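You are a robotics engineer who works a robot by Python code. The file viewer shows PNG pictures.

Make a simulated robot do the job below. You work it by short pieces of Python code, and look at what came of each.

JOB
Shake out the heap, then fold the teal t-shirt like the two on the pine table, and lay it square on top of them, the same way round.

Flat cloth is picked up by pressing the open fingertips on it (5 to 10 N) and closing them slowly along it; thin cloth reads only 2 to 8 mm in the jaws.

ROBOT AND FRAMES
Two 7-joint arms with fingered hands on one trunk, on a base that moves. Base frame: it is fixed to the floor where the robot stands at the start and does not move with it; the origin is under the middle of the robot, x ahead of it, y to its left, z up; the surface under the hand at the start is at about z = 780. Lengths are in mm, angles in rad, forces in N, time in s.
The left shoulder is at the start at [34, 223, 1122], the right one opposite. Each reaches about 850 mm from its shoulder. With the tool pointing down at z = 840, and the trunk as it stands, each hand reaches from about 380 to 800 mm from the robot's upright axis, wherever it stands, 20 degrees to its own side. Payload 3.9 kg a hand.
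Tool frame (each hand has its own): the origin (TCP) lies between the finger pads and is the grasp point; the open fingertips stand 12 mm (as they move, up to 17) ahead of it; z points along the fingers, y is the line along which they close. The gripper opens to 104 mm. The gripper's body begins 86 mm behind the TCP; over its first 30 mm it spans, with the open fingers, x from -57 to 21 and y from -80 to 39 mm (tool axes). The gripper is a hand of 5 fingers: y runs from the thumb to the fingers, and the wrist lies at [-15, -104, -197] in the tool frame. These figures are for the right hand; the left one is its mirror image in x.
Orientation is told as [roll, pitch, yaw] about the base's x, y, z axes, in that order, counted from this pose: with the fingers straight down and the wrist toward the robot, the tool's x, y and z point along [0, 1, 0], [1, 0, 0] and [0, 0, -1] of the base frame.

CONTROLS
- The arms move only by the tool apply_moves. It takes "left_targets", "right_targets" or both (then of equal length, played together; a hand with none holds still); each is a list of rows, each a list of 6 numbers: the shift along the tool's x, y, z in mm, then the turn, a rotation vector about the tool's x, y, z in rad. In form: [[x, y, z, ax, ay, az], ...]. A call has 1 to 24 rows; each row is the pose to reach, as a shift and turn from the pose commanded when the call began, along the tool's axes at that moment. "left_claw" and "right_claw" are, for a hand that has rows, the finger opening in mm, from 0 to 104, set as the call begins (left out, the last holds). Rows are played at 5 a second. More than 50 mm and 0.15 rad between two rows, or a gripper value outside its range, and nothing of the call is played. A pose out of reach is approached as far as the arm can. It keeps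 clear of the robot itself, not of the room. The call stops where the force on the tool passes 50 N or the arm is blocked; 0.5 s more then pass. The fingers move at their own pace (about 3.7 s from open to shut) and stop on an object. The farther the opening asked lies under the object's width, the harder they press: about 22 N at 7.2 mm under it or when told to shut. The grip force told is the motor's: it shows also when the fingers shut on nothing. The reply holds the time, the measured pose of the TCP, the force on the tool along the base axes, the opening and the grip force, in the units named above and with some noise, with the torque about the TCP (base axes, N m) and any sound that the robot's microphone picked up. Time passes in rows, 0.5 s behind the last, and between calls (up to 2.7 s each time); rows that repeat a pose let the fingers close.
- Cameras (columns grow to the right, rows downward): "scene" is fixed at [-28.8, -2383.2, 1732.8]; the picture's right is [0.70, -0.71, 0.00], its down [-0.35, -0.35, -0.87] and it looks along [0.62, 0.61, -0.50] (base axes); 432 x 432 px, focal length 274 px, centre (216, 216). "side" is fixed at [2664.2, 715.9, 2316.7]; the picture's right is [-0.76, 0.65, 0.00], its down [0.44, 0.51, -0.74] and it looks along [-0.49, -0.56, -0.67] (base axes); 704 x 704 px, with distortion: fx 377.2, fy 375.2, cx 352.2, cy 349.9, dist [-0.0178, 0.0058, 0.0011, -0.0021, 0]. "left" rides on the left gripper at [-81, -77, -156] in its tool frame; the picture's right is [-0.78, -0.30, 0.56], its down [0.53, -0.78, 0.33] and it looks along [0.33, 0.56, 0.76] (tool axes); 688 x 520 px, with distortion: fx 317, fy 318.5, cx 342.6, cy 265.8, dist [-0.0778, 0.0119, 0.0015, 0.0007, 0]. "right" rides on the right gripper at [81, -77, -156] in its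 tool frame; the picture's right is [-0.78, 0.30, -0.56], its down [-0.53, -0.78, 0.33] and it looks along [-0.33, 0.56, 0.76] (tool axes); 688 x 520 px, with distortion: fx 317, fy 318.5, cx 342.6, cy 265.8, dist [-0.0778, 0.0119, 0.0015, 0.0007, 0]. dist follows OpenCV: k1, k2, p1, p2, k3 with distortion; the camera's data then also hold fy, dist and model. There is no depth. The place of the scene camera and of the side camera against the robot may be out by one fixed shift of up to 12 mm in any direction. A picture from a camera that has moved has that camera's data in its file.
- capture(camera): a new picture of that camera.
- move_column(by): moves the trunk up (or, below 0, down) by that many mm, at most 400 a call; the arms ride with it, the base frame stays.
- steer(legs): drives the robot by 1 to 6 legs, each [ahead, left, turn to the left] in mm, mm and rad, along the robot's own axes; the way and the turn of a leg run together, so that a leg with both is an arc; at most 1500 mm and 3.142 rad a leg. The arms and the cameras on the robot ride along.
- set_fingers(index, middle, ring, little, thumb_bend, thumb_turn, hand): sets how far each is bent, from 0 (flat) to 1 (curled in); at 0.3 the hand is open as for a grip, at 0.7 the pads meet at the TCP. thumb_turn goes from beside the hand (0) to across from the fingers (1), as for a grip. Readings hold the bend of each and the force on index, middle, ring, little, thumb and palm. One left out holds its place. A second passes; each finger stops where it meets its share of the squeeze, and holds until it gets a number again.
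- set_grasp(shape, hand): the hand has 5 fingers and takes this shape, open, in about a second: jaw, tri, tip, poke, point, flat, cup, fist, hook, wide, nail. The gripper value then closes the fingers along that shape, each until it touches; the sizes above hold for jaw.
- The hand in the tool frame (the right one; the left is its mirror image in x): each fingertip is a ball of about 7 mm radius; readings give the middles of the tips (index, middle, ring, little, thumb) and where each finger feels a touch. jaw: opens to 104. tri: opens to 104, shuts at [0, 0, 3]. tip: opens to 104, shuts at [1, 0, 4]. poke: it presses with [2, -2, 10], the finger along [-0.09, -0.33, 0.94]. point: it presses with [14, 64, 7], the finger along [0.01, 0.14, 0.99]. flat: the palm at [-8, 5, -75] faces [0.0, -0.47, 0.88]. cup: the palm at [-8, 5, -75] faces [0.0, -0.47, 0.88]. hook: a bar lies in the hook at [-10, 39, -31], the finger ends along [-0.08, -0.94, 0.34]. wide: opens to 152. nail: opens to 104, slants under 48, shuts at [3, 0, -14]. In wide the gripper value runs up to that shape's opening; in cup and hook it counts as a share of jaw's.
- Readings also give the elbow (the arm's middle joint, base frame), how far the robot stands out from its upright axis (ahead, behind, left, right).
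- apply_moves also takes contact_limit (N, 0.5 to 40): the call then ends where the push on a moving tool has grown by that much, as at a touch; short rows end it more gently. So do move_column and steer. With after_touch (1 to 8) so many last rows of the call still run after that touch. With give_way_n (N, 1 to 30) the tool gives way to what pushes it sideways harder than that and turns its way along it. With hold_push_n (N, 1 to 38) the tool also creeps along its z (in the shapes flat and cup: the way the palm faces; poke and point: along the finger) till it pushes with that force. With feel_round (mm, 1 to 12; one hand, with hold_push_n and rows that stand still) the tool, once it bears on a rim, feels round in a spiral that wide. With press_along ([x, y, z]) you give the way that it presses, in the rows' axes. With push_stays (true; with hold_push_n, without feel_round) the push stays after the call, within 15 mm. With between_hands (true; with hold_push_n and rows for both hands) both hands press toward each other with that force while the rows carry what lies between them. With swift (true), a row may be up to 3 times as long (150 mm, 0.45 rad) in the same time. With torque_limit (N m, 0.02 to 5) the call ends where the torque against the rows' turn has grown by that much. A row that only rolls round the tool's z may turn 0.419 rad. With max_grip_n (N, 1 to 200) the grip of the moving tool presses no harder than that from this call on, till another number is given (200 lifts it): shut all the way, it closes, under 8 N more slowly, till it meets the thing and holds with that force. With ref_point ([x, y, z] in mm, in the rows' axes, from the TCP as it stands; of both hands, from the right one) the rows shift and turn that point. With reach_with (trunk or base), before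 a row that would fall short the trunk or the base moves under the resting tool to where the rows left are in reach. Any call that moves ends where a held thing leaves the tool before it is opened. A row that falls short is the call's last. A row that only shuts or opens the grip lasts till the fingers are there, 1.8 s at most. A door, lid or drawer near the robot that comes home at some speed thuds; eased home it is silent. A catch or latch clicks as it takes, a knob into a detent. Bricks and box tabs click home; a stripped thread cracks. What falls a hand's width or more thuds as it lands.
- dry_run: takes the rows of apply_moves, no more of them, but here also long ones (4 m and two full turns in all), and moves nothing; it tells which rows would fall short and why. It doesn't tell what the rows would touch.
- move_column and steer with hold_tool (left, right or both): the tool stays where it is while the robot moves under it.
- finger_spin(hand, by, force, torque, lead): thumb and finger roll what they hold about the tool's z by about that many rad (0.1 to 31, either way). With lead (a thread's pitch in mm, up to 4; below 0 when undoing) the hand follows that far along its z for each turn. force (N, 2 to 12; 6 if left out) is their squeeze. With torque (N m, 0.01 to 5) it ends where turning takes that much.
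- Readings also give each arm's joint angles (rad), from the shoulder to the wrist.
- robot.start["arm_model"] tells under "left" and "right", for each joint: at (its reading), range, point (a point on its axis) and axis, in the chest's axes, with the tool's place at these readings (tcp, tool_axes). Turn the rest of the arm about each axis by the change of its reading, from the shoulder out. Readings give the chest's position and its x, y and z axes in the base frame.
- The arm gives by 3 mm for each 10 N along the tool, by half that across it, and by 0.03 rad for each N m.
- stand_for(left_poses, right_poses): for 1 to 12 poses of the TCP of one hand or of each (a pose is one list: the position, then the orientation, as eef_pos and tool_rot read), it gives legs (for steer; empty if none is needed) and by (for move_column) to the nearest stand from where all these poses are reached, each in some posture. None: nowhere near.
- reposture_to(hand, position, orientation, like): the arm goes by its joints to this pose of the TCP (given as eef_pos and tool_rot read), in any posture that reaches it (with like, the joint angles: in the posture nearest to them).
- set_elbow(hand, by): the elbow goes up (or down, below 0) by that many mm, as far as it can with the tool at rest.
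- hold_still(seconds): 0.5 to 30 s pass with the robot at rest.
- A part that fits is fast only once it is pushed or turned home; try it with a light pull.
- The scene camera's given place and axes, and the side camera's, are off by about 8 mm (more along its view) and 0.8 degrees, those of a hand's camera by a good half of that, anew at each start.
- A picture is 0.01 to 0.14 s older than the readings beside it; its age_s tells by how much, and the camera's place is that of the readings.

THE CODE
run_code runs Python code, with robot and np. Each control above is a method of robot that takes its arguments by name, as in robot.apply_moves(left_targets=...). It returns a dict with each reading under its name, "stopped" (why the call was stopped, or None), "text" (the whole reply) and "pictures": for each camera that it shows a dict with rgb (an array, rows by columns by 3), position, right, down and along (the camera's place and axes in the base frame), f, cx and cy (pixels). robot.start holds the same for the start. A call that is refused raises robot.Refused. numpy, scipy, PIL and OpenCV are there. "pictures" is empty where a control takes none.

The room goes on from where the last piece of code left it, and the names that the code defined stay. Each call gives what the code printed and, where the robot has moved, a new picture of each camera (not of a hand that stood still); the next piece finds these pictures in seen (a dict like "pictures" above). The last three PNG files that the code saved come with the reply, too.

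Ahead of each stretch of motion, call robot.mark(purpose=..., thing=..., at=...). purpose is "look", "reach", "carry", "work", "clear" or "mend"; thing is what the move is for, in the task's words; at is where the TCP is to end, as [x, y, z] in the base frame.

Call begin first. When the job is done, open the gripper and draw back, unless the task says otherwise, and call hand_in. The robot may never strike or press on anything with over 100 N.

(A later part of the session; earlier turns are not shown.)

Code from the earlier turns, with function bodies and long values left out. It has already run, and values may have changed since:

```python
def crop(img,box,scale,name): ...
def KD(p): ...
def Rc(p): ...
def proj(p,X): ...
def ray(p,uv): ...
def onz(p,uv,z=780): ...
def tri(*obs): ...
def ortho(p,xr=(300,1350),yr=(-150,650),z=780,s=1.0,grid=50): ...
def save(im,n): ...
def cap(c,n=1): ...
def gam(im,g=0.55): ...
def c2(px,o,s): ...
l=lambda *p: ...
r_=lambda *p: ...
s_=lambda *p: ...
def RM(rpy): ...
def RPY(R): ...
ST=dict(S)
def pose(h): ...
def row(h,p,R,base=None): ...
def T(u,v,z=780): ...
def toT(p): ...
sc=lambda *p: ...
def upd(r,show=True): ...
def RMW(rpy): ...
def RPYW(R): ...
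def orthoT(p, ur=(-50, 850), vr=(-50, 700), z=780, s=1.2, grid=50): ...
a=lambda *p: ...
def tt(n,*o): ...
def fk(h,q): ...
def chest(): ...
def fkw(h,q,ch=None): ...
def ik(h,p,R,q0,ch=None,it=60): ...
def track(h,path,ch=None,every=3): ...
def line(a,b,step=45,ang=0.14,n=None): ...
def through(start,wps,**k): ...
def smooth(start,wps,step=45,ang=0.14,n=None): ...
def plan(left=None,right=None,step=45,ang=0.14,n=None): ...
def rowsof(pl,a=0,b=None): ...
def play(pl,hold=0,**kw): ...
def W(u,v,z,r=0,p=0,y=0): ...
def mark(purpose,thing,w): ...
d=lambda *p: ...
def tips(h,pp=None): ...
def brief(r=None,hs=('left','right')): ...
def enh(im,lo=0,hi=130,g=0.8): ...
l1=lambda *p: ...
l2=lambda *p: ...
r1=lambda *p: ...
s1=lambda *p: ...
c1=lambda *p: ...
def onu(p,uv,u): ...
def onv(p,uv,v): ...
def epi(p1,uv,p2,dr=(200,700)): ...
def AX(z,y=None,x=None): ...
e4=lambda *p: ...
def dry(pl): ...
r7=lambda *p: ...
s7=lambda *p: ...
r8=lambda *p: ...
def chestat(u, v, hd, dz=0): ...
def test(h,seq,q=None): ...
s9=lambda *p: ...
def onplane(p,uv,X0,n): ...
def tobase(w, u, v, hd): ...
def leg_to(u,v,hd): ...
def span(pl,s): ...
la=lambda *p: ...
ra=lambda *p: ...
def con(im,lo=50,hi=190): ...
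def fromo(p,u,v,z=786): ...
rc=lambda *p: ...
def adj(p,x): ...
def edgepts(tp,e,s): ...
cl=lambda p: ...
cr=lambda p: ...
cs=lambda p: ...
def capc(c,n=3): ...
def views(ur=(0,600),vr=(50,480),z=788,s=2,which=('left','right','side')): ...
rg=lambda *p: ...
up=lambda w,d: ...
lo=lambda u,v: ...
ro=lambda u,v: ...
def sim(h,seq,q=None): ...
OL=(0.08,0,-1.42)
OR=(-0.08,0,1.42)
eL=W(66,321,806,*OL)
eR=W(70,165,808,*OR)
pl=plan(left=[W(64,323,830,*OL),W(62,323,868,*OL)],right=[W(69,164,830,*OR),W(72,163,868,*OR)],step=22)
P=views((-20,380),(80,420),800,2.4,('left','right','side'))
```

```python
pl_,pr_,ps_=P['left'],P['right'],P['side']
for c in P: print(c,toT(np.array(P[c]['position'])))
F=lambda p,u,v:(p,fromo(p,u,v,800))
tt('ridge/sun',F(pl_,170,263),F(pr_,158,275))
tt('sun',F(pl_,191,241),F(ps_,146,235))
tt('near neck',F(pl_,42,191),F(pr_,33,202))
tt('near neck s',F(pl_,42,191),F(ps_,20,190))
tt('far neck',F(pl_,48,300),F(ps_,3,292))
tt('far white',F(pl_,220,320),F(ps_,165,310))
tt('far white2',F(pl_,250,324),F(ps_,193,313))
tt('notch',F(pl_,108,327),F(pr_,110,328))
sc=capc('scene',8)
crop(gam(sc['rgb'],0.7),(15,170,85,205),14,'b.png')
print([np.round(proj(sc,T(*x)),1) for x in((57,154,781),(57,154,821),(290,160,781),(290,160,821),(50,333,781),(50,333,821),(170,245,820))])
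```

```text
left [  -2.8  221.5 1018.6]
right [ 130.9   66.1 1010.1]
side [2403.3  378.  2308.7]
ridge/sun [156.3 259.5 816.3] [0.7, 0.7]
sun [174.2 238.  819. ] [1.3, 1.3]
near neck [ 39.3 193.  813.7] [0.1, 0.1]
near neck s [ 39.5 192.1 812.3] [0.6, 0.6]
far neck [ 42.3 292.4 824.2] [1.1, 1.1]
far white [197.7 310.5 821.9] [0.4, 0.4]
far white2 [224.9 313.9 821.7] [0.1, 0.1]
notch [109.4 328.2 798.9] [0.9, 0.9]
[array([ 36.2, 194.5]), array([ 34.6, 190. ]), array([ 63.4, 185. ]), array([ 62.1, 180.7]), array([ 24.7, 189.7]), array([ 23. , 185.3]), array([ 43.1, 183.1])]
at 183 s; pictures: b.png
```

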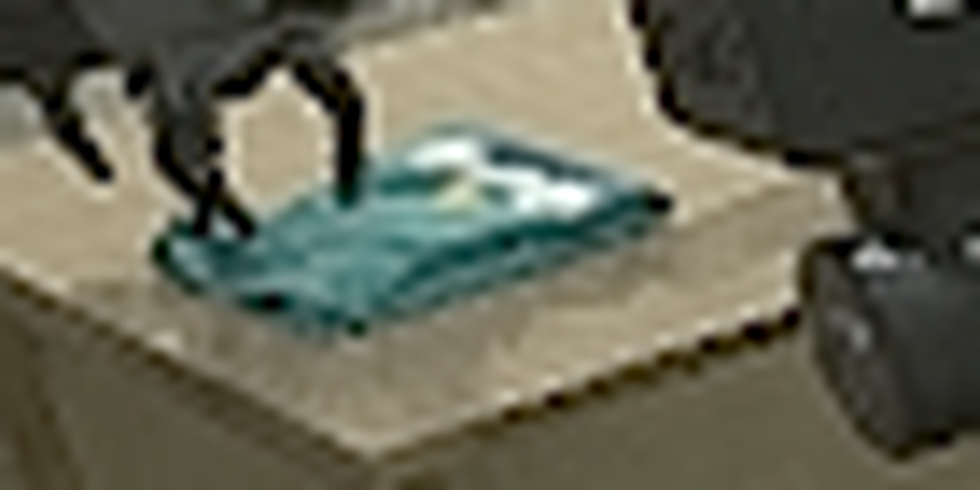

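```python
ch0=chest()
for base in ((740,-200,-0.055),(740,-180,-0.055),(720,-185,-0.12),(760,-190,0.0)):
  ch=chestat(*base)
  for (r0,y0),(r1,y1) in (((.1,-1.42),(.1,-1.42)),((.14,-1.38),(.2,-1.25))):
    o,_=sim('left',[(ch0,W(67,313,793,r0,0,y0)),(ch0,W(270,325,1020,r1,0,y1)),(ch,W(765,462,1080,r1,0,y1)),(ch,W(710,458,1000,r1,0,y1)),(ch,W(570,447,850,r0,0,y0))]);print(base,'L',r1,y1,[tuple(map(float,x)) for x in o])
  for rr,yr in ((-.1,1.45),(-.1,1.62)):
    o,_=sim('right',[(ch0,W(69,168,793,rr,0,yr)),(ch0,W(275,180,1020,rr,0,yr)),(ch,W(772,318,1080,rr,0,yr)),(ch,W(715,314,1000,rr,0,yr)),(ch,W(575,303,850,rr,0,yr))]);print(base,'R',rr,yr,[tuple(map(float,x)) for x in o])
```

```text
(740, -200, -0.055) L 0.1 -1.42 [(0.0, 3.0, 1.02, 1.49, 1035.0), (0.0, 5.0, 0.76, 1.49, 1128.0), (0.0, 3.0, 0.14, 0.17, 1201.0), (0.0, 1.0, 0.65, 0.74, 1133.0), (0.0, 5.0, 0.8, 0.89, 1051.0)]
(740, -200, -0.055) L 0.2 -1.25 [(0.0, 3.0, 0.96, 1.55, 1037.0), (0.0, 5.0, 0.82, 1.64, 1131.0), (0.0, 1.0, 0.54, 0.76, 1177.0), (0.0, 1.0, 0.75, 1.03, 1125.0), (0.0, 5.0, 0.86, 0.98, 1047.0)]
(740, -200, -0.055) R -0.1 1.45 [(0.0, 1.0, 0.28, 1.43, 1011.0), (0.0, 3.0, 0.59, 1.93, 1128.0), (0.0, 5.0, 0.63, 1.38, 1154.0), (0.0, 1.0, 0.7, 1.42, 1117.0), (0.0, 1.0, 0.35, 1.15, 1048.0)]
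(740, -200, -0.055) R -0.1 1.62 [(0.0, 1.0, 0.27, 1.36, 1012.0), (0.0, 3.0, 0.65, 1.86, 1124.0), (0.0, 5.0, 0.57, 1.29, 1155.0), (0.0, 1.0, 0.67, 1.34, 1116.0), (0.0, 1.0, 0.32, 1.06, 1047.0)]
(740, -180, -0.055) L 0.1 -1.42 [(0.0, 3.0, 1.02, 1.49, 1035.0), (0.0, 5.0, 0.76, 1.49, 1128.0), (0.0, 1.0, 0.5, 0.61, 1182.0), (0.0, 5.0, 0.71, 0.92, 1128.0), (0.0, 5.0, 0.83, 1.04, 1049.0)]
(740, -180, -0.055) L 0.2 -1.25 [(0.0, 3.0, 0.96, 1.55, 1037.0), (0.0, 5.0, 0.82, 1.64, 1131.0), (0.0, 1.0, 0.61, 0.93, 1173.0), (0.0, 1.0, 0.81, 1.16, 1123.0), (0.0, 5.0, 0.89, 1.12, 1045.0)]
(740, -180, -0.055) R -0.1 1.45 [(0.0, 1.0, 0.28, 1.43, 1011.0), (0.0, 3.0, 0.59, 1.93, 1128.0), (0.0, 5.0, 0.64, 1.48, 1153.0), (0.0, 1.0, 0.74, 1.52, 1116.0), (0.0, 1.0, 0.38, 1.26, 1047.0)]
(740, -180, -0.055) R -0.1 1.62 [(0.0, 1.0, 0.27, 1.36, 1012.0), (0.0, 3.0, 0.65, 1.86, 1124.0), (0.0, 5.0, 0.58, 1.39, 1153.0), (0.0, 1.0, 0.71, 1.44, 1115.0), (0.0, 1.0, 0.35, 1.17, 1045.0)]
(720, -185, -0.12) L 0.1 -1.42 [(0.0, 3.0, 1.02, 1.49, 1035.0), (0.0, 5.0, 0.76, 1.49, 1128.0), (0.0, 1.0, 0.56, 0.67, 1180.0), (0.0, 5.0, 0.73, 0.97, 1126.0), (0.0, 5.0, 0.87, 1.11, 1049.0)]
(720, -185, -0.12) L 0.2 -1.25 [(0.0, 3.0, 0.96, 1.55, 1037.0), (0.0, 5.0, 0.82, 1.64, 1131.0), (0.0, 1.0, 0.66, 0.96, 1172.0), (0.0, 5.0, 0.85, 1.2, 1123.0), (0.0, 5.0, 0.93, 1.19, 1046.0)]
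(720, -185, -0.12) R -0.1 1.45 [(0.0, 1.0, 0.28, 1.43, 1011.0), (0.0, 3.0, 0.59, 1.93, 1128.0), (0.0, 5.0, 0.62, 1.4, 1154.0), (0.0, 1.0, 0.69, 1.45, 1116.0), (0.0, 1.0, 0.34, 1.22, 1046.0)]
(720, -185, -0.12) R -0.1 1.62 [(0.0, 1.0, 0.27, 1.36, 1012.0), (0.0, 3.0, 0.65, 1.86, 1124.0), (0.0, 5.0, 0.56, 1.3, 1154.0), (0.0, 1.0, 0.66, 1.37, 1115.0), (0.0, 1.0, 0.31, 1.12, 1046.0)]
(760, -190, 0.0) L 0.1 -1.42 [(0.0, 3.0, 1.02, 1.49, 1035.0), (0.0, 5.0, 0.76, 1.49, 1128.0), (0.0, 3.0, 0.24, 0.28, 1196.0), (0.0, 1.0, 0.62, 0.74, 1133.0), (0.0, 5.0, 0.78, 0.85, 1052.0)]
(760, -190, 0.0) L 0.2 -1.25 [(0.0, 3.0, 0.96, 1.55, 1037.0), (0.0, 5.0, 0.82, 1.64, 1131.0), (0.0, 1.0, 0.53, 0.78, 1177.0), (0.0, 1.0, 0.73, 1.03, 1125.0), (0.0, 5.0, 0.84, 0.95, 1046.0)]
(760, -190, 0.0) R -0.1 1.45 [(0.0, 1.0, 0.28, 1.43, 1011.0), (0.0, 3.0, 0.59, 1.93, 1128.0), (0.0, 5.0, 0.65, 1.47, 1154.0), (0.0, 1.0, 0.74, 1.5, 1117.0), (0.0, 1.0, 0.38, 1.21, 1048.0)]
(760, -190, 0.0) R -0.1 1.62 [(0.0, 1.0, 0.27, 1.36, 1012.0), (0.0, 3.0, 0.65, 1.86, 1124.0), (0.0, 5.0, 0.59, 1.38, 1153.0), (0.0, 1.0, 0.72, 1.42, 1116.0), (0.0, 1.0, 0.35, 1.12, 1047.0)]
at 183 s; pictures: none, as the robot has not moved
```

```python
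OL=(0.12,0,-1.40);OR=(-0.11,0,1.56)
gL=W(66,313,792.5,*OL);gR=W(69,168,792.5,*OR)
mark('reach','folded teal t-shirt',gL)
pl=plan(left=[W(65,314,835,*OL),W(66,313,806,*OL)],right=[W(69,167,835,*OR),W(69,168,806,*OR)],step=22)
pl['left']+=line(pl['left'][-1],gL,n=2);pl['right']+=line(pl['right'][-1],gR,n=2)
if dry(pl): play(pl)
P={c:capc(c,4) for c in('left','right')}
crop(gam(P['left']['rgb'],0.7),(270,50,688,420),2.4,'a.png')
crop(gam(P['right']['rgb'],0.7),(220,200,520,520),3,'b.png')
print([toT(x).round() for x in tips('left')]);print([toT(x).round() for x in tips('right')])
```

```text
5 rows: ['every row is in reach']
t 184.8 base [ 291.7 -214.3] -0.055 chest [ 288.5 -221.  1125.2]
left [ 68.  313.6 798.2] [ 0.13 -0.01 -1.4 ] F [0.6, -1.0, 10.7] w 38.9 0.0 [0.0, 0.0, 0.0, 0.0, 0.0, 0.1] elb [-182.   24. 1040.] q [ 1.19  0.99 -1.3   1.53  1.81 -0.94 -1.05]
right [ 68.6 167.  795.7] [-0.11  0.01  1.56] F [0.0, 0.6, 7.2] w 38.3 0.1 [0.0, 0.0, 0.1, 0.0, 0.1, 0.0] elb [ 471.  112. 1012.] q [ 1.31 -0.13 -1.59  1.4   1.17 -0.89 -0.1 ]
[array([ 93., 312., 795.]), array([ 92., 329., 796.]), array([ 90., 345., 802.]), array([ 88., 358., 817.]), array([ 41., 309., 794.])]
[array([ 43., 162., 791.]), array([ 42., 179., 792.]), array([ 42., 195., 798.]), array([ 40., 209., 812.]), array([ 95., 168., 793.])]
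at 185 s; pictures: scene, right, left, side, a.png, b.png
```

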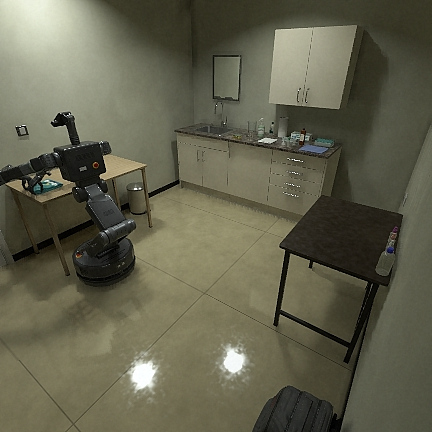

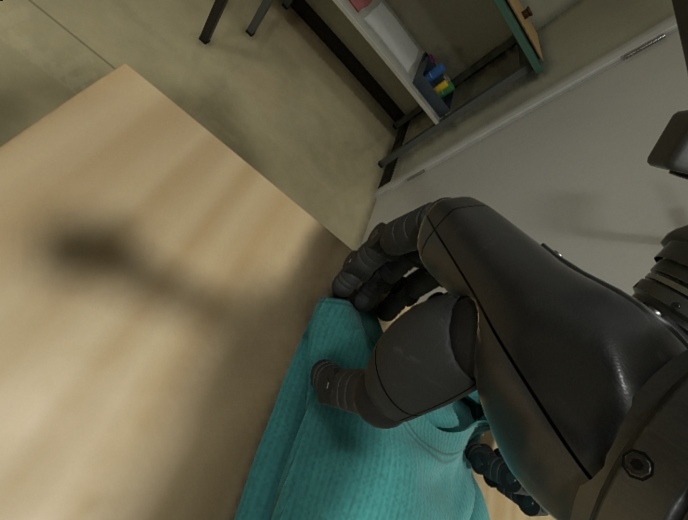

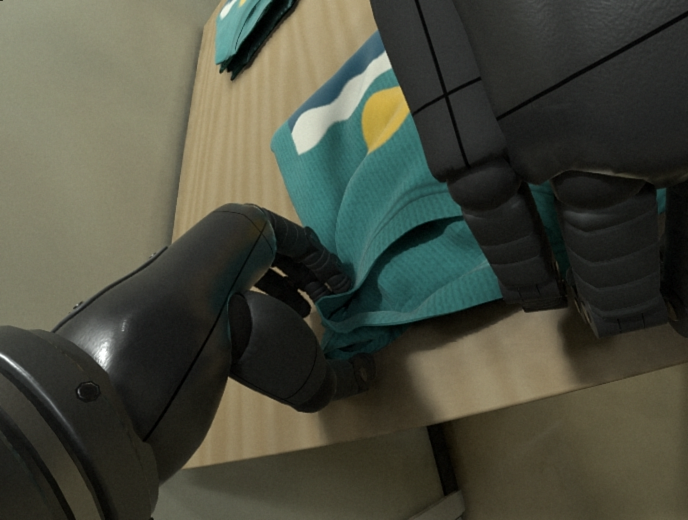

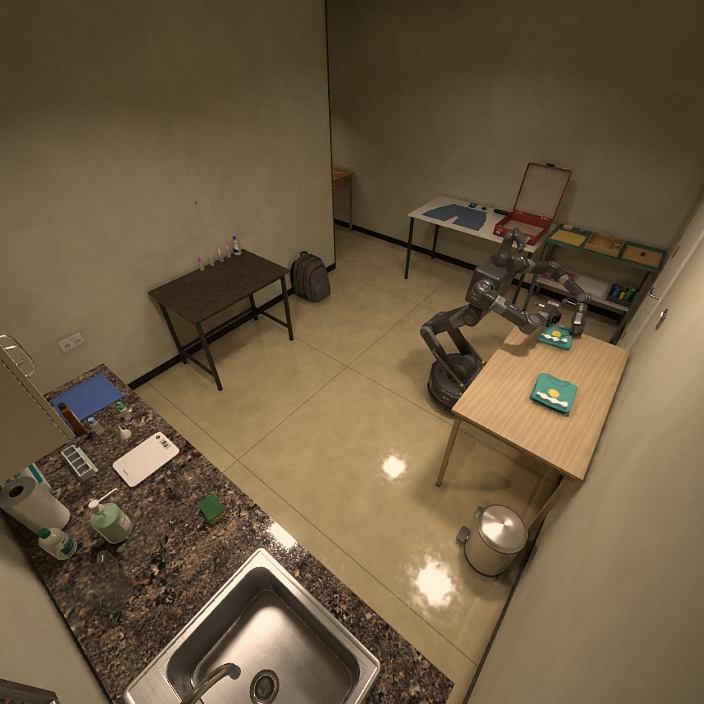

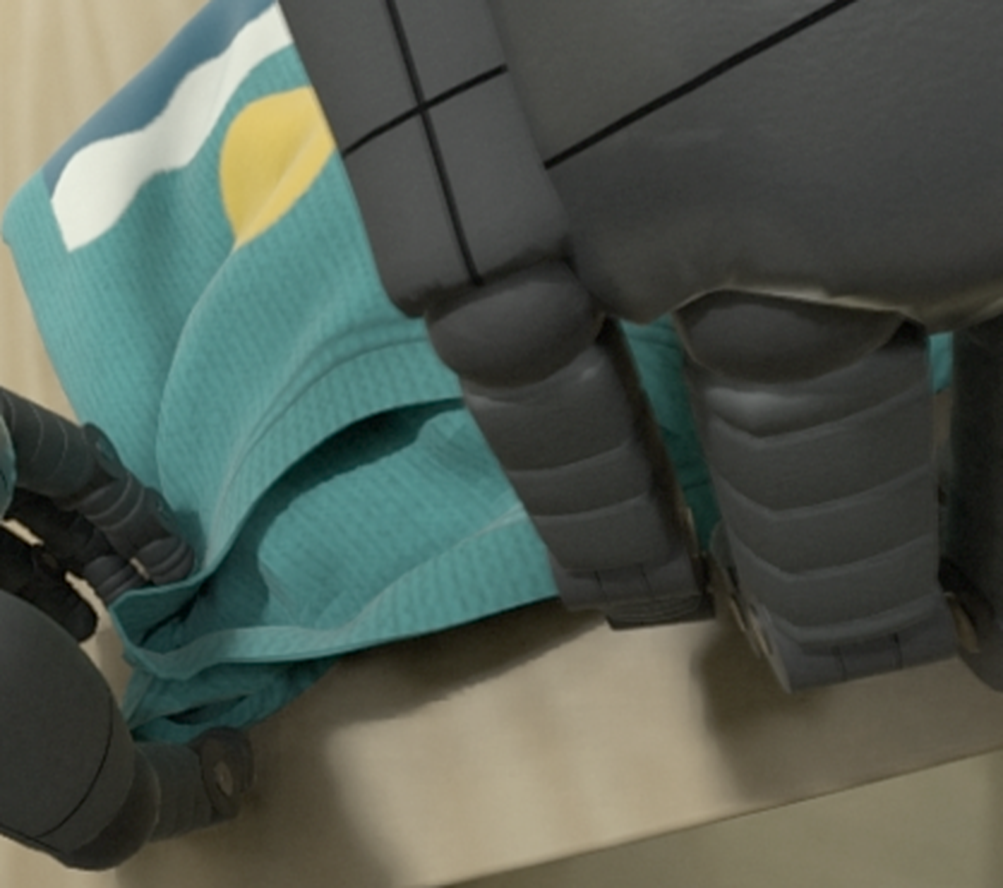

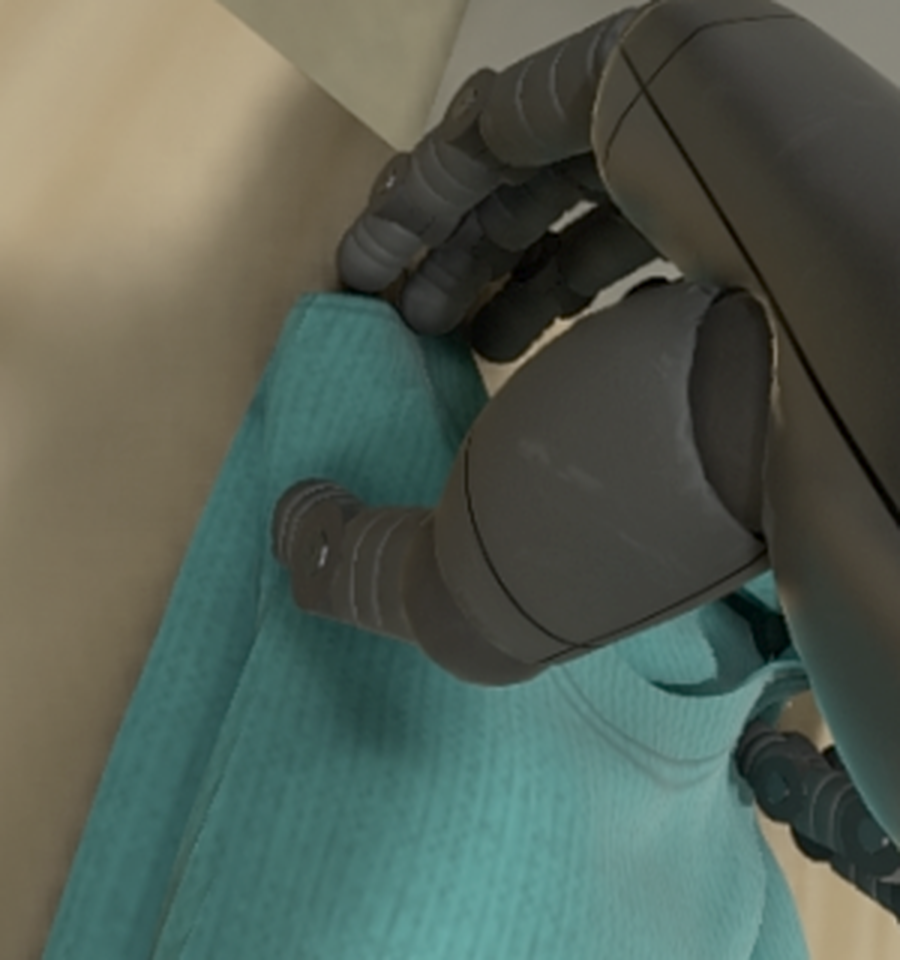

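```python
OL=(0.12,-0.06,-1.40)
gL=W(66,313,792,*OL);gR=W(69,168,792,*OR)
mark('carry','folded teal t-shirt',W(82,314,870))
play({'left':[gL]*8,'right':[gR]*8},left_claw=0,right_claw=0)
pl=plan(left=[W(68,313,820,*OL),W(84,314,872,*OL)],right=[W(71,168,820,*OR),W(87,169,872,*OR)],step=20)
if dry(pl): play(pl)
P={c:capc(c,4) for c in('left','right','scene')}
crop(gam(P['left']['rgb'],0.7),(270,50,688,480),2.2,'a.png')
crop(gam(P['right']['rgb'],0.7),(200,200,520,520),3,'b.png')
crop(gam(P['scene']['rgb'],0.7),(15,160,85,205),14,'c.png')
```

```text
t 187.2 base [ 291.7 -214.3] -0.055 chest [ 289.5 -222.1 1125. ]
left [ 66.4 313.  796.4] [ 0.12 -0.07 -1.4 ] F [0.8, -1.4, 16.9] w 7.6 11.2 [0.1, 0.0, 0.1, 0.0, 0.0, 0.1] elb [-184.   20. 1035.] q [ 1.15  1.   -1.27  1.51  1.88 -0.92 -1.13]
right [ 69.4 167.8 794.9] [-0.11  0.    1.56] F [2.5, 1.0, 12.0] w 2.2 22.0 [0.0, 0.0, 0.0, 0.0, 0.1, 0.1] elb [ 472.  112. 1010.] q [ 1.3  -0.13 -1.59  1.39  1.18 -0.88 -0.11]
4 rows: ['every row is in reach']
t 188.6 base [ 291.7 -214.3] -0.055 chest [ 288.1 -218.9 1125.1]
left [ 82.8 314.5 862.2] [ 0.11 -0.04 -1.4 ] F [0.3, 0.3, -0.2] w 7.0 21.9 [0.0, 0.1, 0.0, 0.1, 0.0, 0.0] elb [-185.   29. 1061.] q [ 1.3   1.   -1.27  1.59  1.84 -1.03 -0.95]
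right [ 87.2 169.7 866.1] [-0.11 -0.01  1.56] F [-0.2, 0.6, -0.4] w 0.0 22.0 [0.0, 0.0, 0.0, 0.0, 0.0, 0.0] elb [ 496.  126. 1049.] q [ 1.42 -0.05 -1.51  1.54  1.26 -0.98 -0.06]
at 189 s; pictures: scene, right, left, side, a.png, b.png, c.png
```

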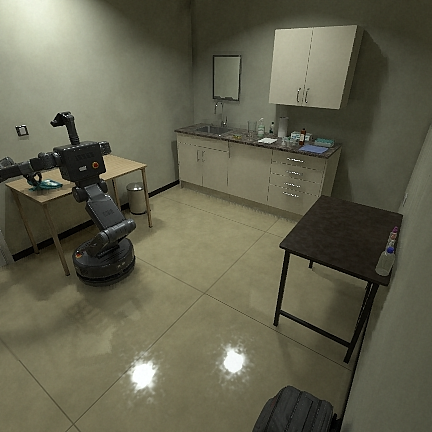

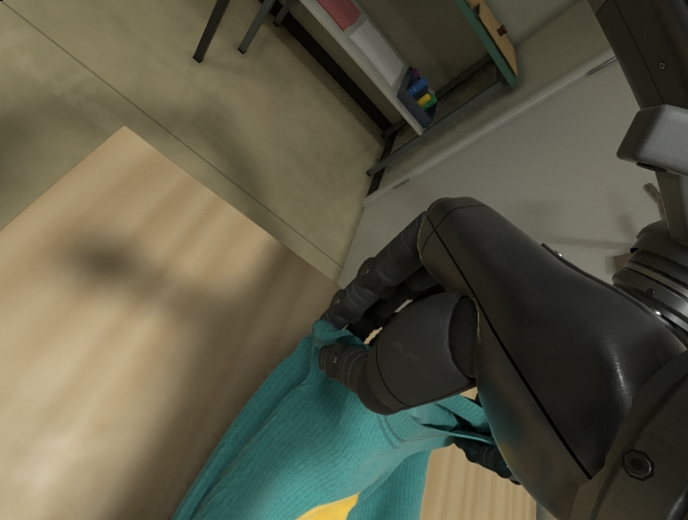

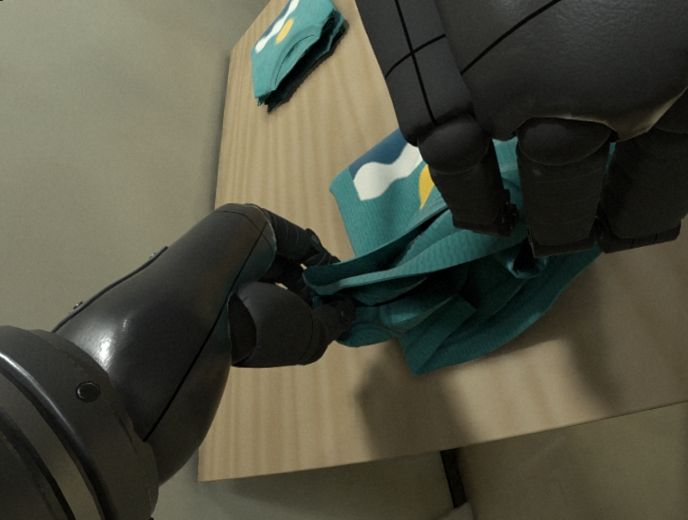

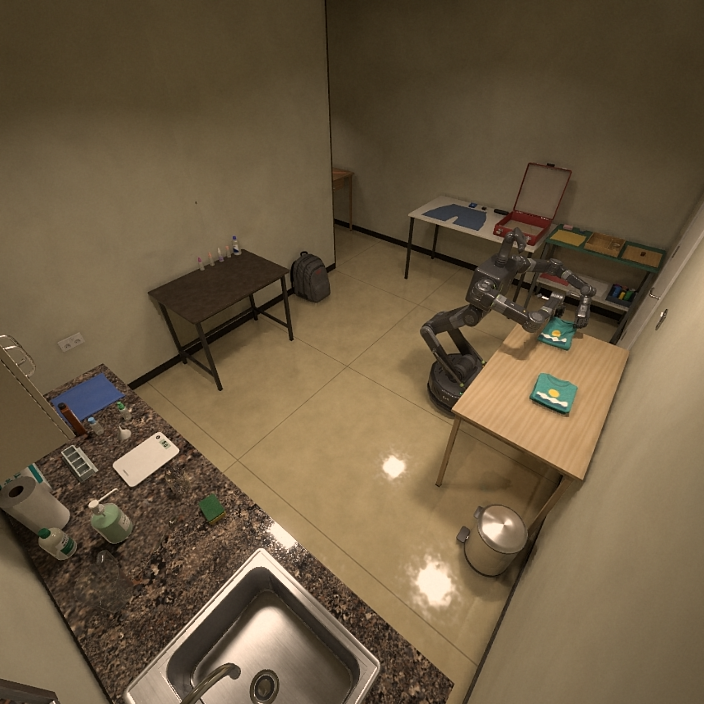

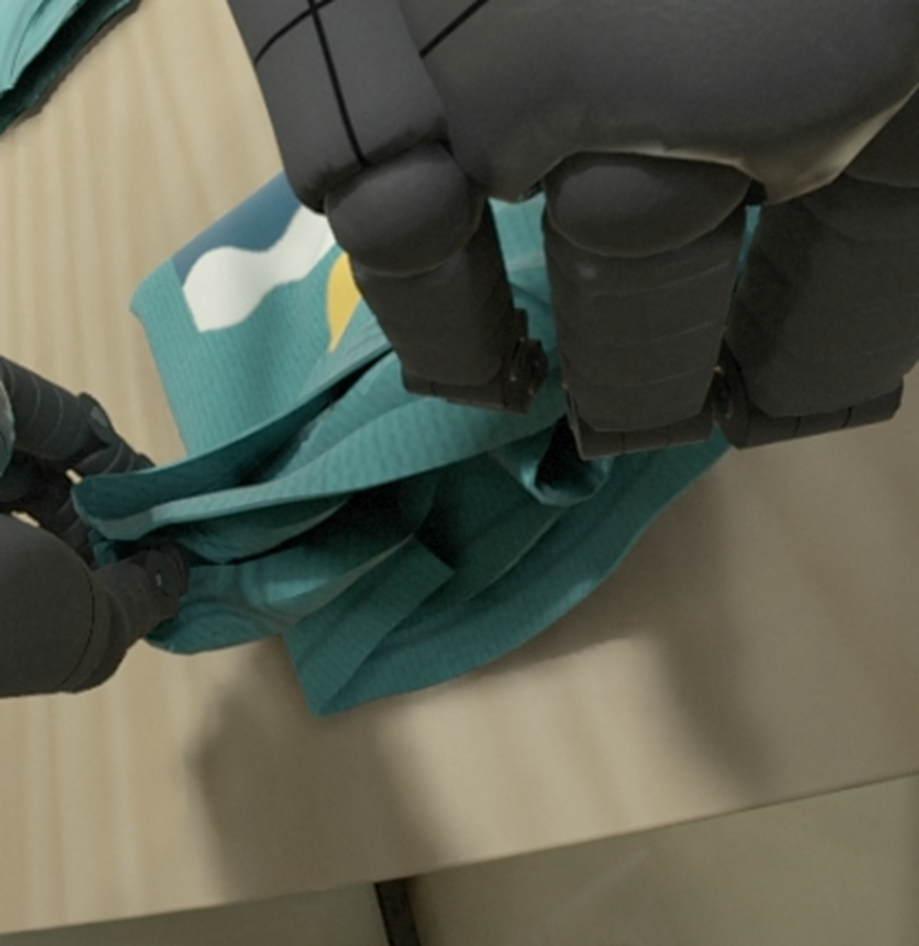

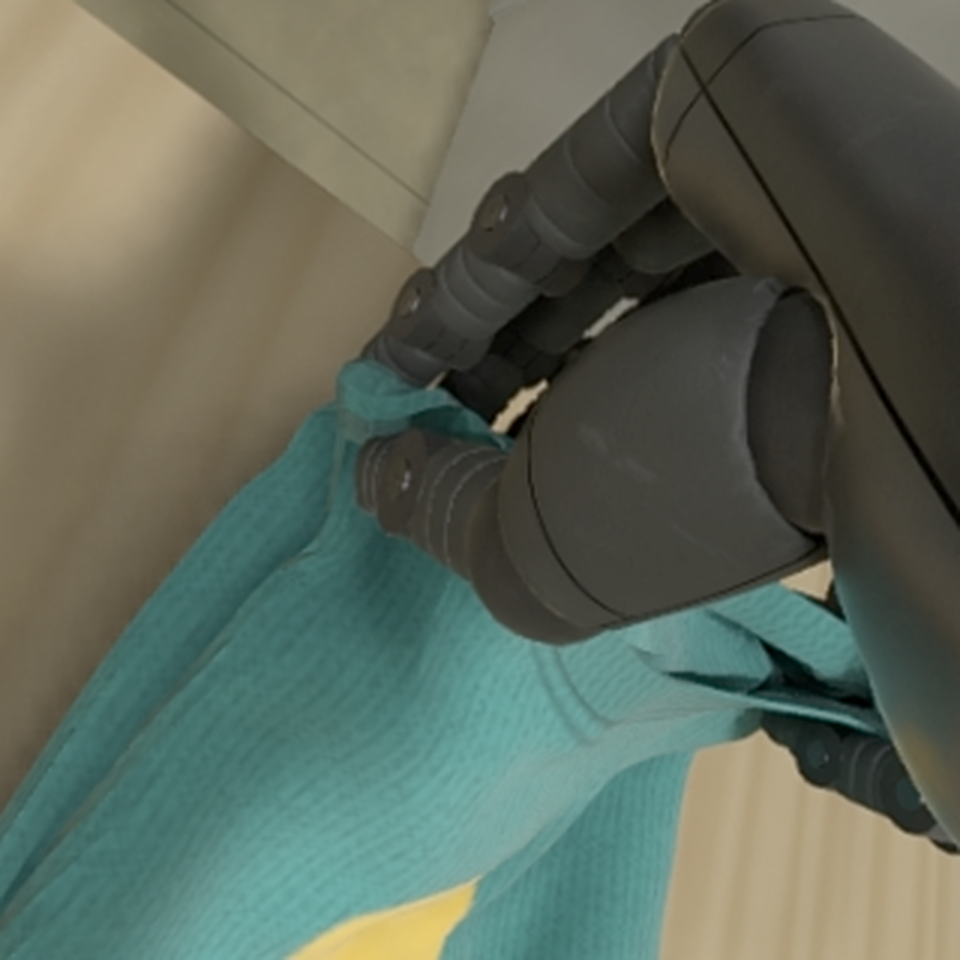

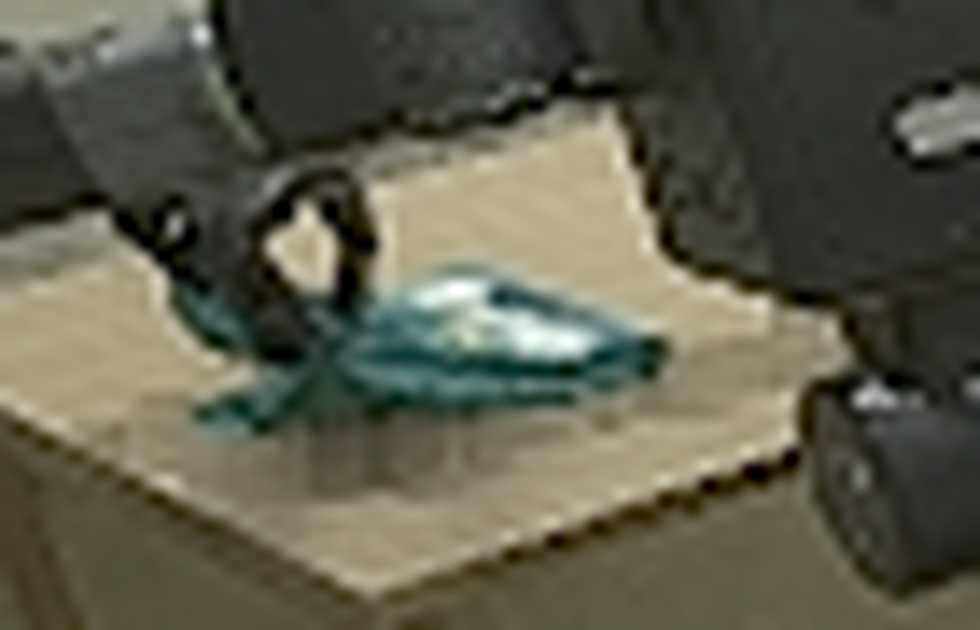

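```python
P['left']=capc('left',10)
im=orthoT(P['left'],ur=(0,220),vr=(180,400),z=785,s=4)
save(gam(np.array(im),0.6),'left.png')
crop(gam(P['left']['rgb'],0.5),(290,220,610,400),3.2,'a.png')
print(toT(np.array(P['left']['position'])))
print([toT(x).round() for x in tips('left')]);print([toT(x).round() for x in tips('right')])
```

```text
[  14.9  206.3 1006.7]
[array([106., 313., 859.]), array([ 92., 327., 859.]), array([ 90., 344., 865.]), array([ 90., 358., 879.]), array([ 91., 313., 864.])]
[array([ 87., 165., 862.]), array([ 85., 182., 862.]), array([ 89., 198., 870.]), array([ 87., 212., 883.]), array([105., 172., 863.])]
at 189 s; pictures: left.png, a.png
```

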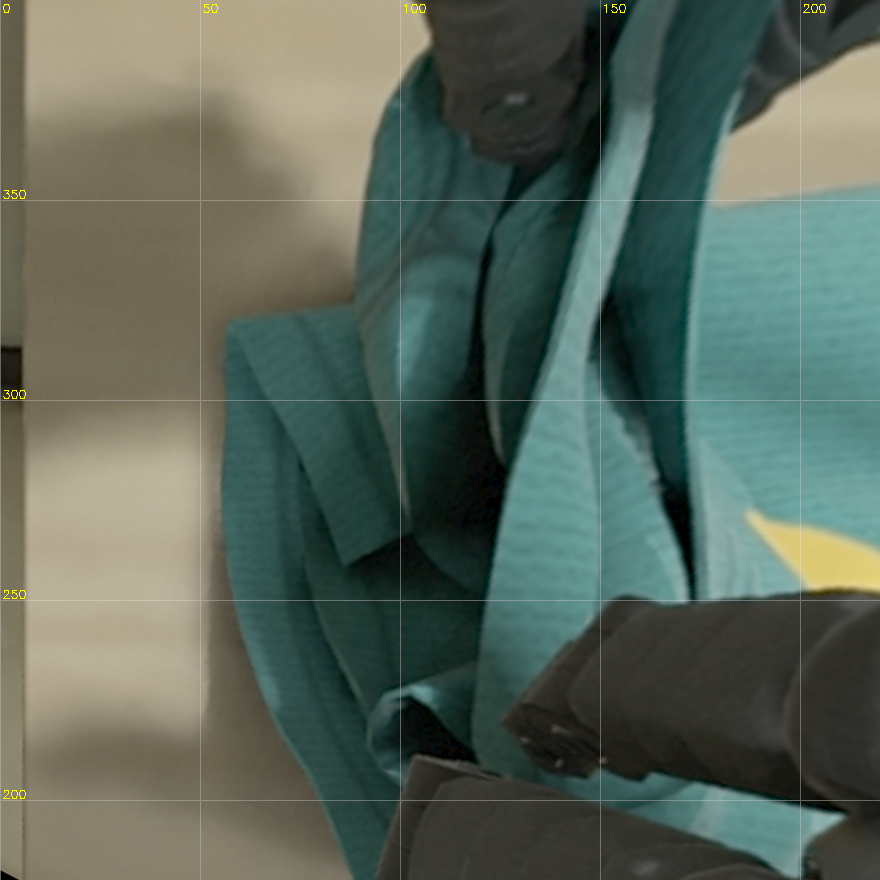

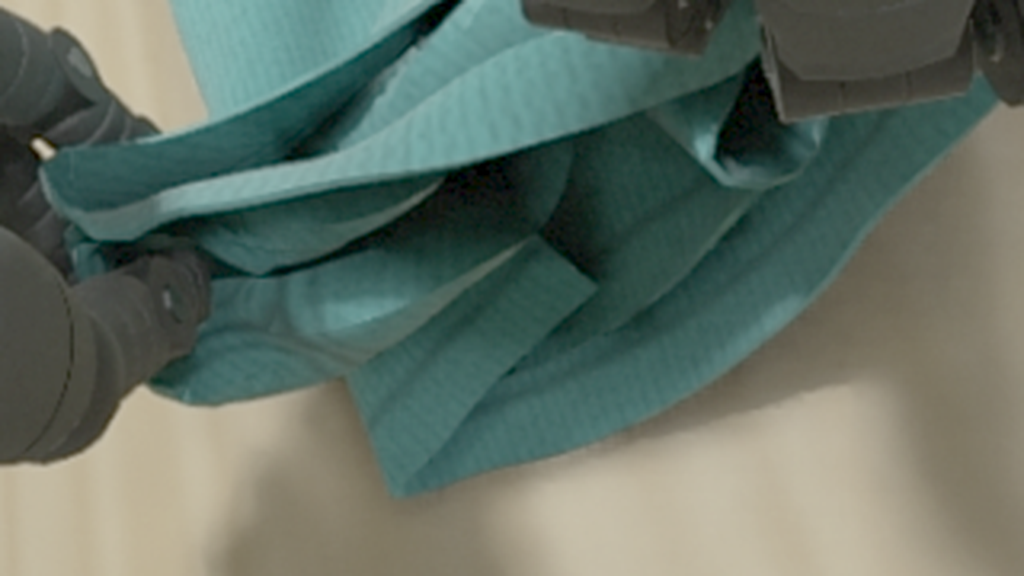

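```python
OL=(0.10,-0.2,-1.45)
aL=W(72,309,812,*OL);aR=W(70,168,803,*OR)
mark('mend','folded teal t-shirt',aL)
pl=plan(left=[W(75,312,832,0.11,-0.12,-1.43),aL],right=[W(75,168,828,*OR),aR],step=20)
if dry(pl):
    play(pl)
    play({'left':[aL]*6},left_claw=46)
P={c:capc(c,8) for c in('left','right')}
save(gam(np.array(orthoT(P['left'],ur=(0,220),vr=(180,400),z=790,s=4)),0.6),'left.png')
crop(gam(P['left']['rgb'],0.5),(270,180,610,440),3,'a.png')
crop(gam(P['right']['rgb'],0.7),(200,200,560,520),2.6,'b.png')
print([toT(x).round() for x in tips('left')]);print(ST['left_fingertips'],ST['left_moment'],ST['left_ft_force'])
```

```text
4 rows: ['every row is in reach']
t 190.2 base [ 291.6 -214.3] -0.055 chest [ 287.5 -219.  1125.2]
left [ 71.9 308.6 811.2] [ 0.1  -0.2  -1.45] F [0.2, 0.1, -0.2] w 7.0 22.3 [0.1, 0.1, 0.1, 0.1, 0.0, 0.0] elb [-189.   11. 1029.] q [ 1.1   1.01 -1.18  1.48  2.05 -0.97 -1.27]
right [ 70.1 168.5 802.7] [-0.11 -0.    1.56] F [-0.1, 0.6, 0.3] w 0.0 22.4 [0.0, 0.0, 0.1, 0.1, 0.0, 0.0] elb [ 476.  114. 1015.] q [ 1.32 -0.11 -1.58  1.42  1.18 -0.89 -0.1 ]
t 191.5 base [ 291.7 -214.3] -0.055 chest [ 287.6 -219.1 1125.2]
left [ 72.7 309.2 812. ] [ 0.1  -0.2  -1.45] F [0.2, 0.3, -0.3] w 45.6 0.3 [0.0, 0.0, 0.0, 0.1, 0.0, 0.1] elb [-188.   12. 1029.] q [ 1.1   1.01 -1.18  1.48  2.05 -0.97 -1.27]
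right [ 70.2 168.7 802.8] [-0.11 -0.    1.56] F [-0.2, 0.5, 0.5] w 0.0 22.2 [0.0, 0.1, 0.0, 0.0, 0.1, 0.0] elb [ 476.  114. 1015.] q [ 1.32 -0.11 -1.58  1.42  1.18 -0.89 -0.1 ]
[array([103., 307., 814.]), array([102., 324., 815.]), array([ 98., 340., 820.]), array([ 96., 354., 834.]), array([ 44., 306., 804.])]
[[-6.3, 29.7, 3.8], [10.8, 30.5, 4.1], [28.0, 29.9, 0.2], [42.3, 32.4, -11.5], [0.3, -30.3, 2.3]] [0.0, 0.02, -0.01] [0.2, 0.3, -0.3]
at 192 s; pictures: scene, right, left, side, left.png, a.png, b.png
```

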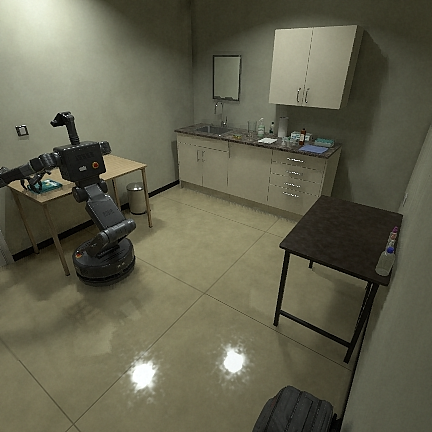

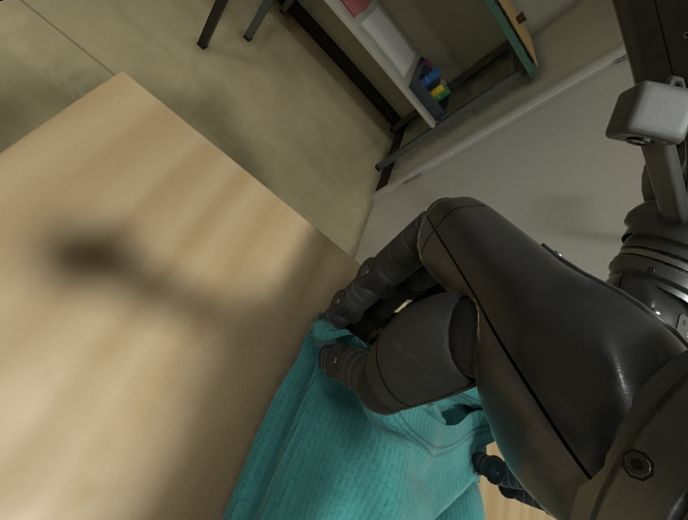

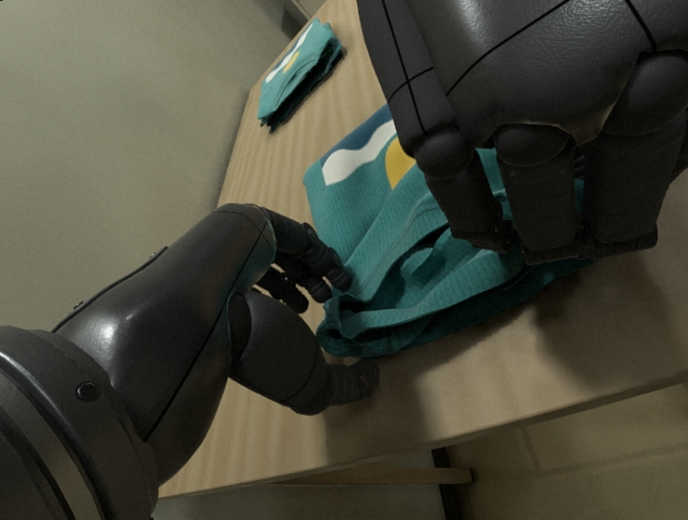

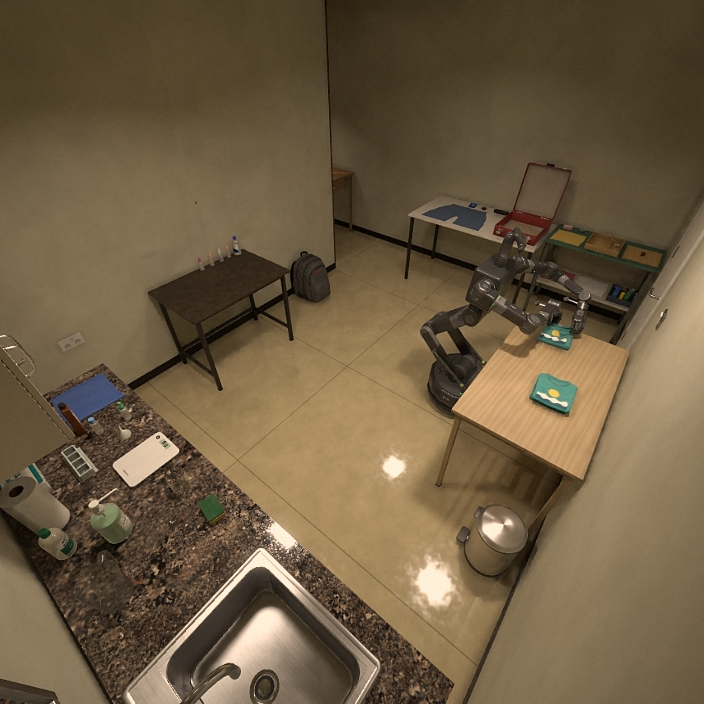

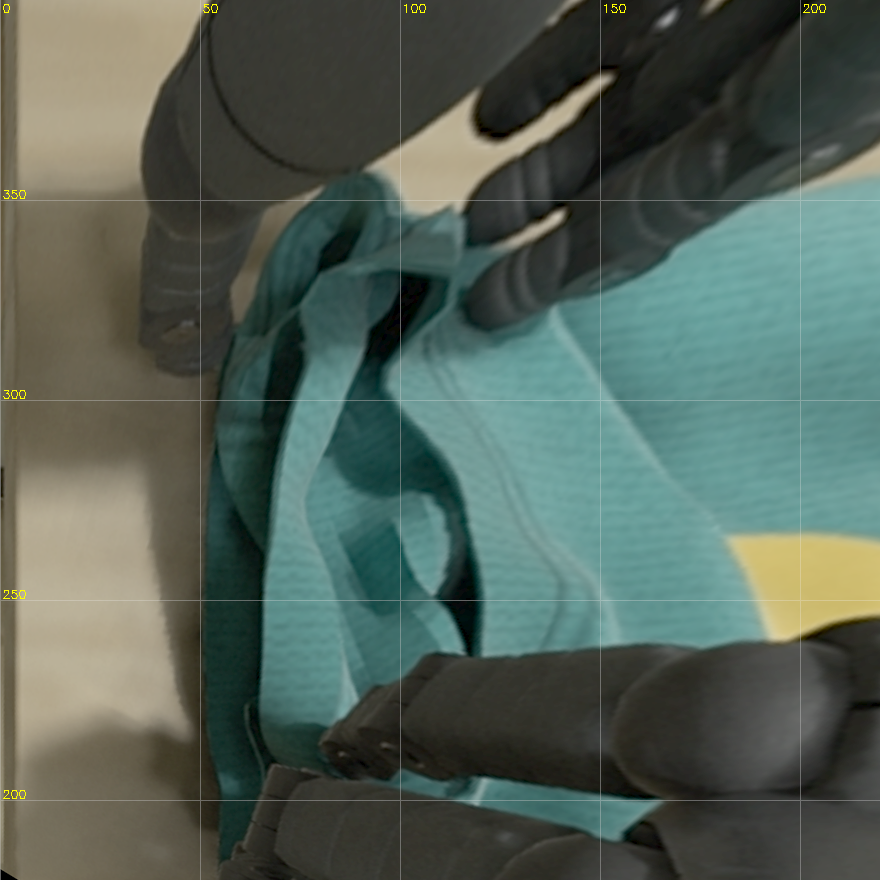

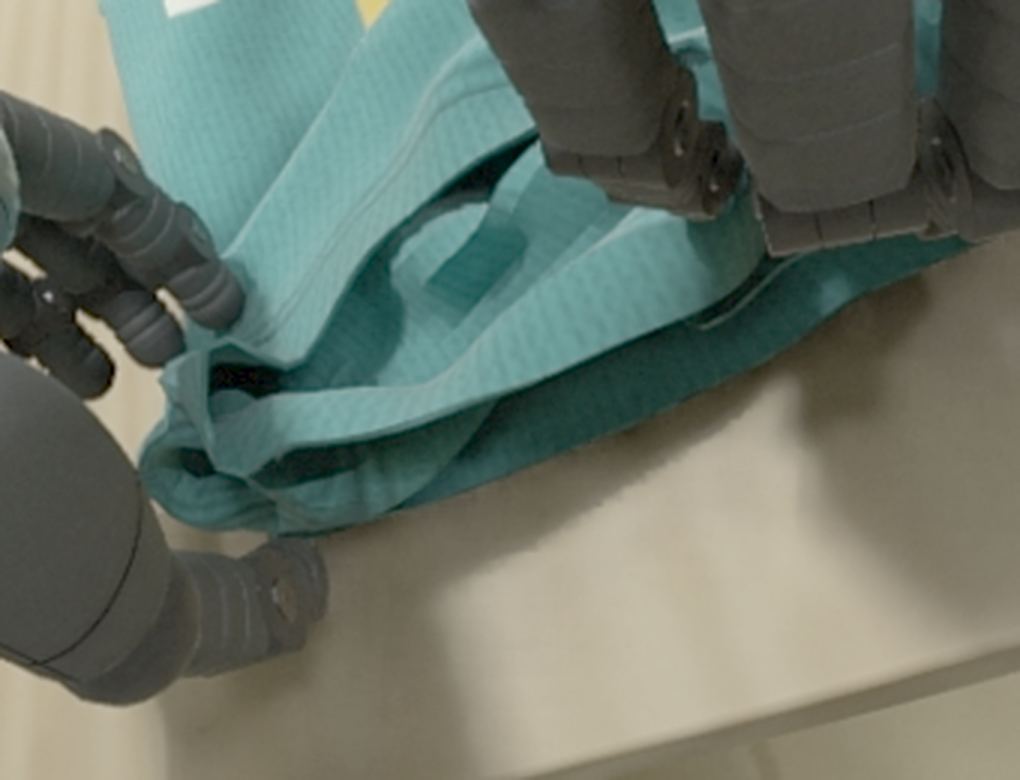

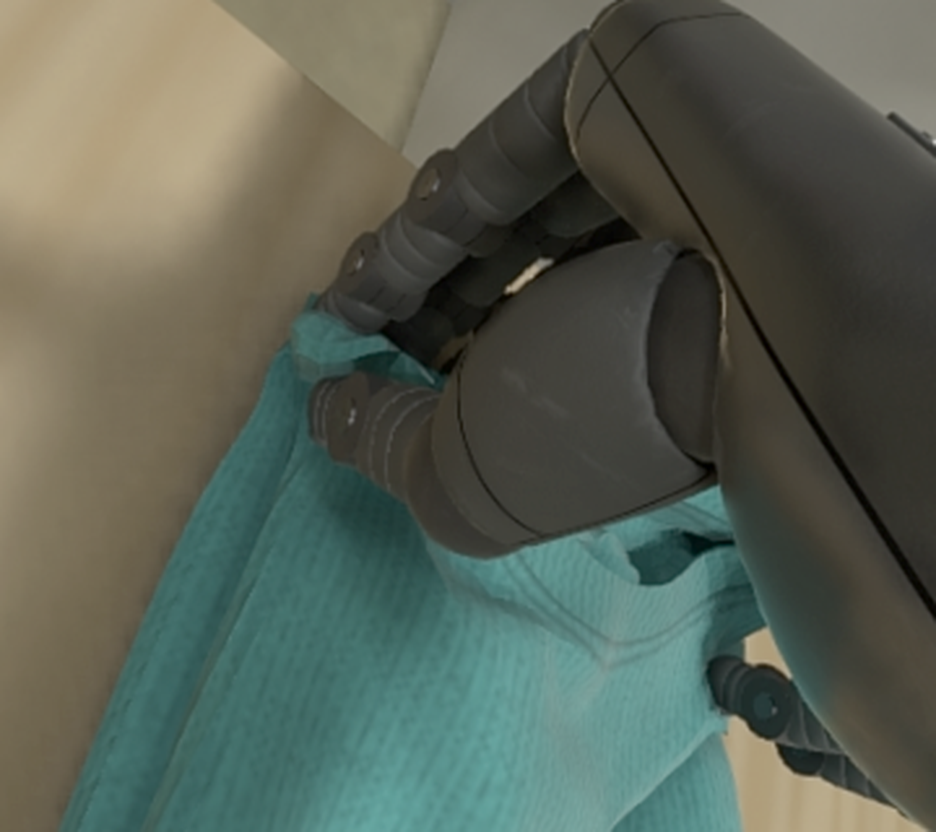

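```python
OL=(0.10,-0.15,-1.45)
gL=W(71,306,794,*OL)
mark('mend','folded teal t-shirt',gL)
play({'left':line(pose('left'),gL,n=3)})
P={c:capc(c,8) for c in('left',)}
crop(gam(P['left']['rgb'],0.5),(270,180,610,440),3,'a.png')
print([toT(x).round() for x in tips('left')]);print(ST['left_fingertips'],ST['left_moment'],ST['left_ft_force'])
print('moment about v',np.array(ST['left_moment'])@(T(0,1,0)-T(0,0,0)))
```

```text
t 192.7 base [ 291.7 -214.3] -0.055 chest [ 287.9 -219.8 1125.3]
left [ 70.8 306.7 797.4] [ 0.11 -0.16 -1.45] F [-1.0, 0.6, 5.9] w 46.2 0.1 [0.1, 0.1, 0.1, 0.0, 4.0, 0.0] elb [-187.   13. 1026.] q [ 1.09  1.   -1.2   1.48  2.   -0.95 -1.26]
right [ 70.4 168.4 802.8] [-0.11 -0.    1.56] F [-0.3, 0.3, 0.5] w 0.0 21.6 [0.0, 0.0, 0.1, 0.1, 0.1, 0.0] elb [ 476.  114. 1015.] q [ 1.32 -0.11 -1.58  1.42  1.18 -0.89 -0.1 ]
[array([103., 306., 798.]), array([100., 321., 799.]), array([ 96., 338., 805.]), array([ 95., 351., 818.]), array([ 41., 304., 790.])]
[[-5.5, 31.4, 4.3], [10.8, 30.5, 4.1], [28.0, 29.9, 0.2], [42.3, 32.4, -11.5], [0.3, -30.3, 2.3]] [-0.05, 0.05, 0.01] [-1.0, 0.6, 5.9]
moment about v 0.058022679727586284
at 193 s; pictures: scene, left, side, a.png
```

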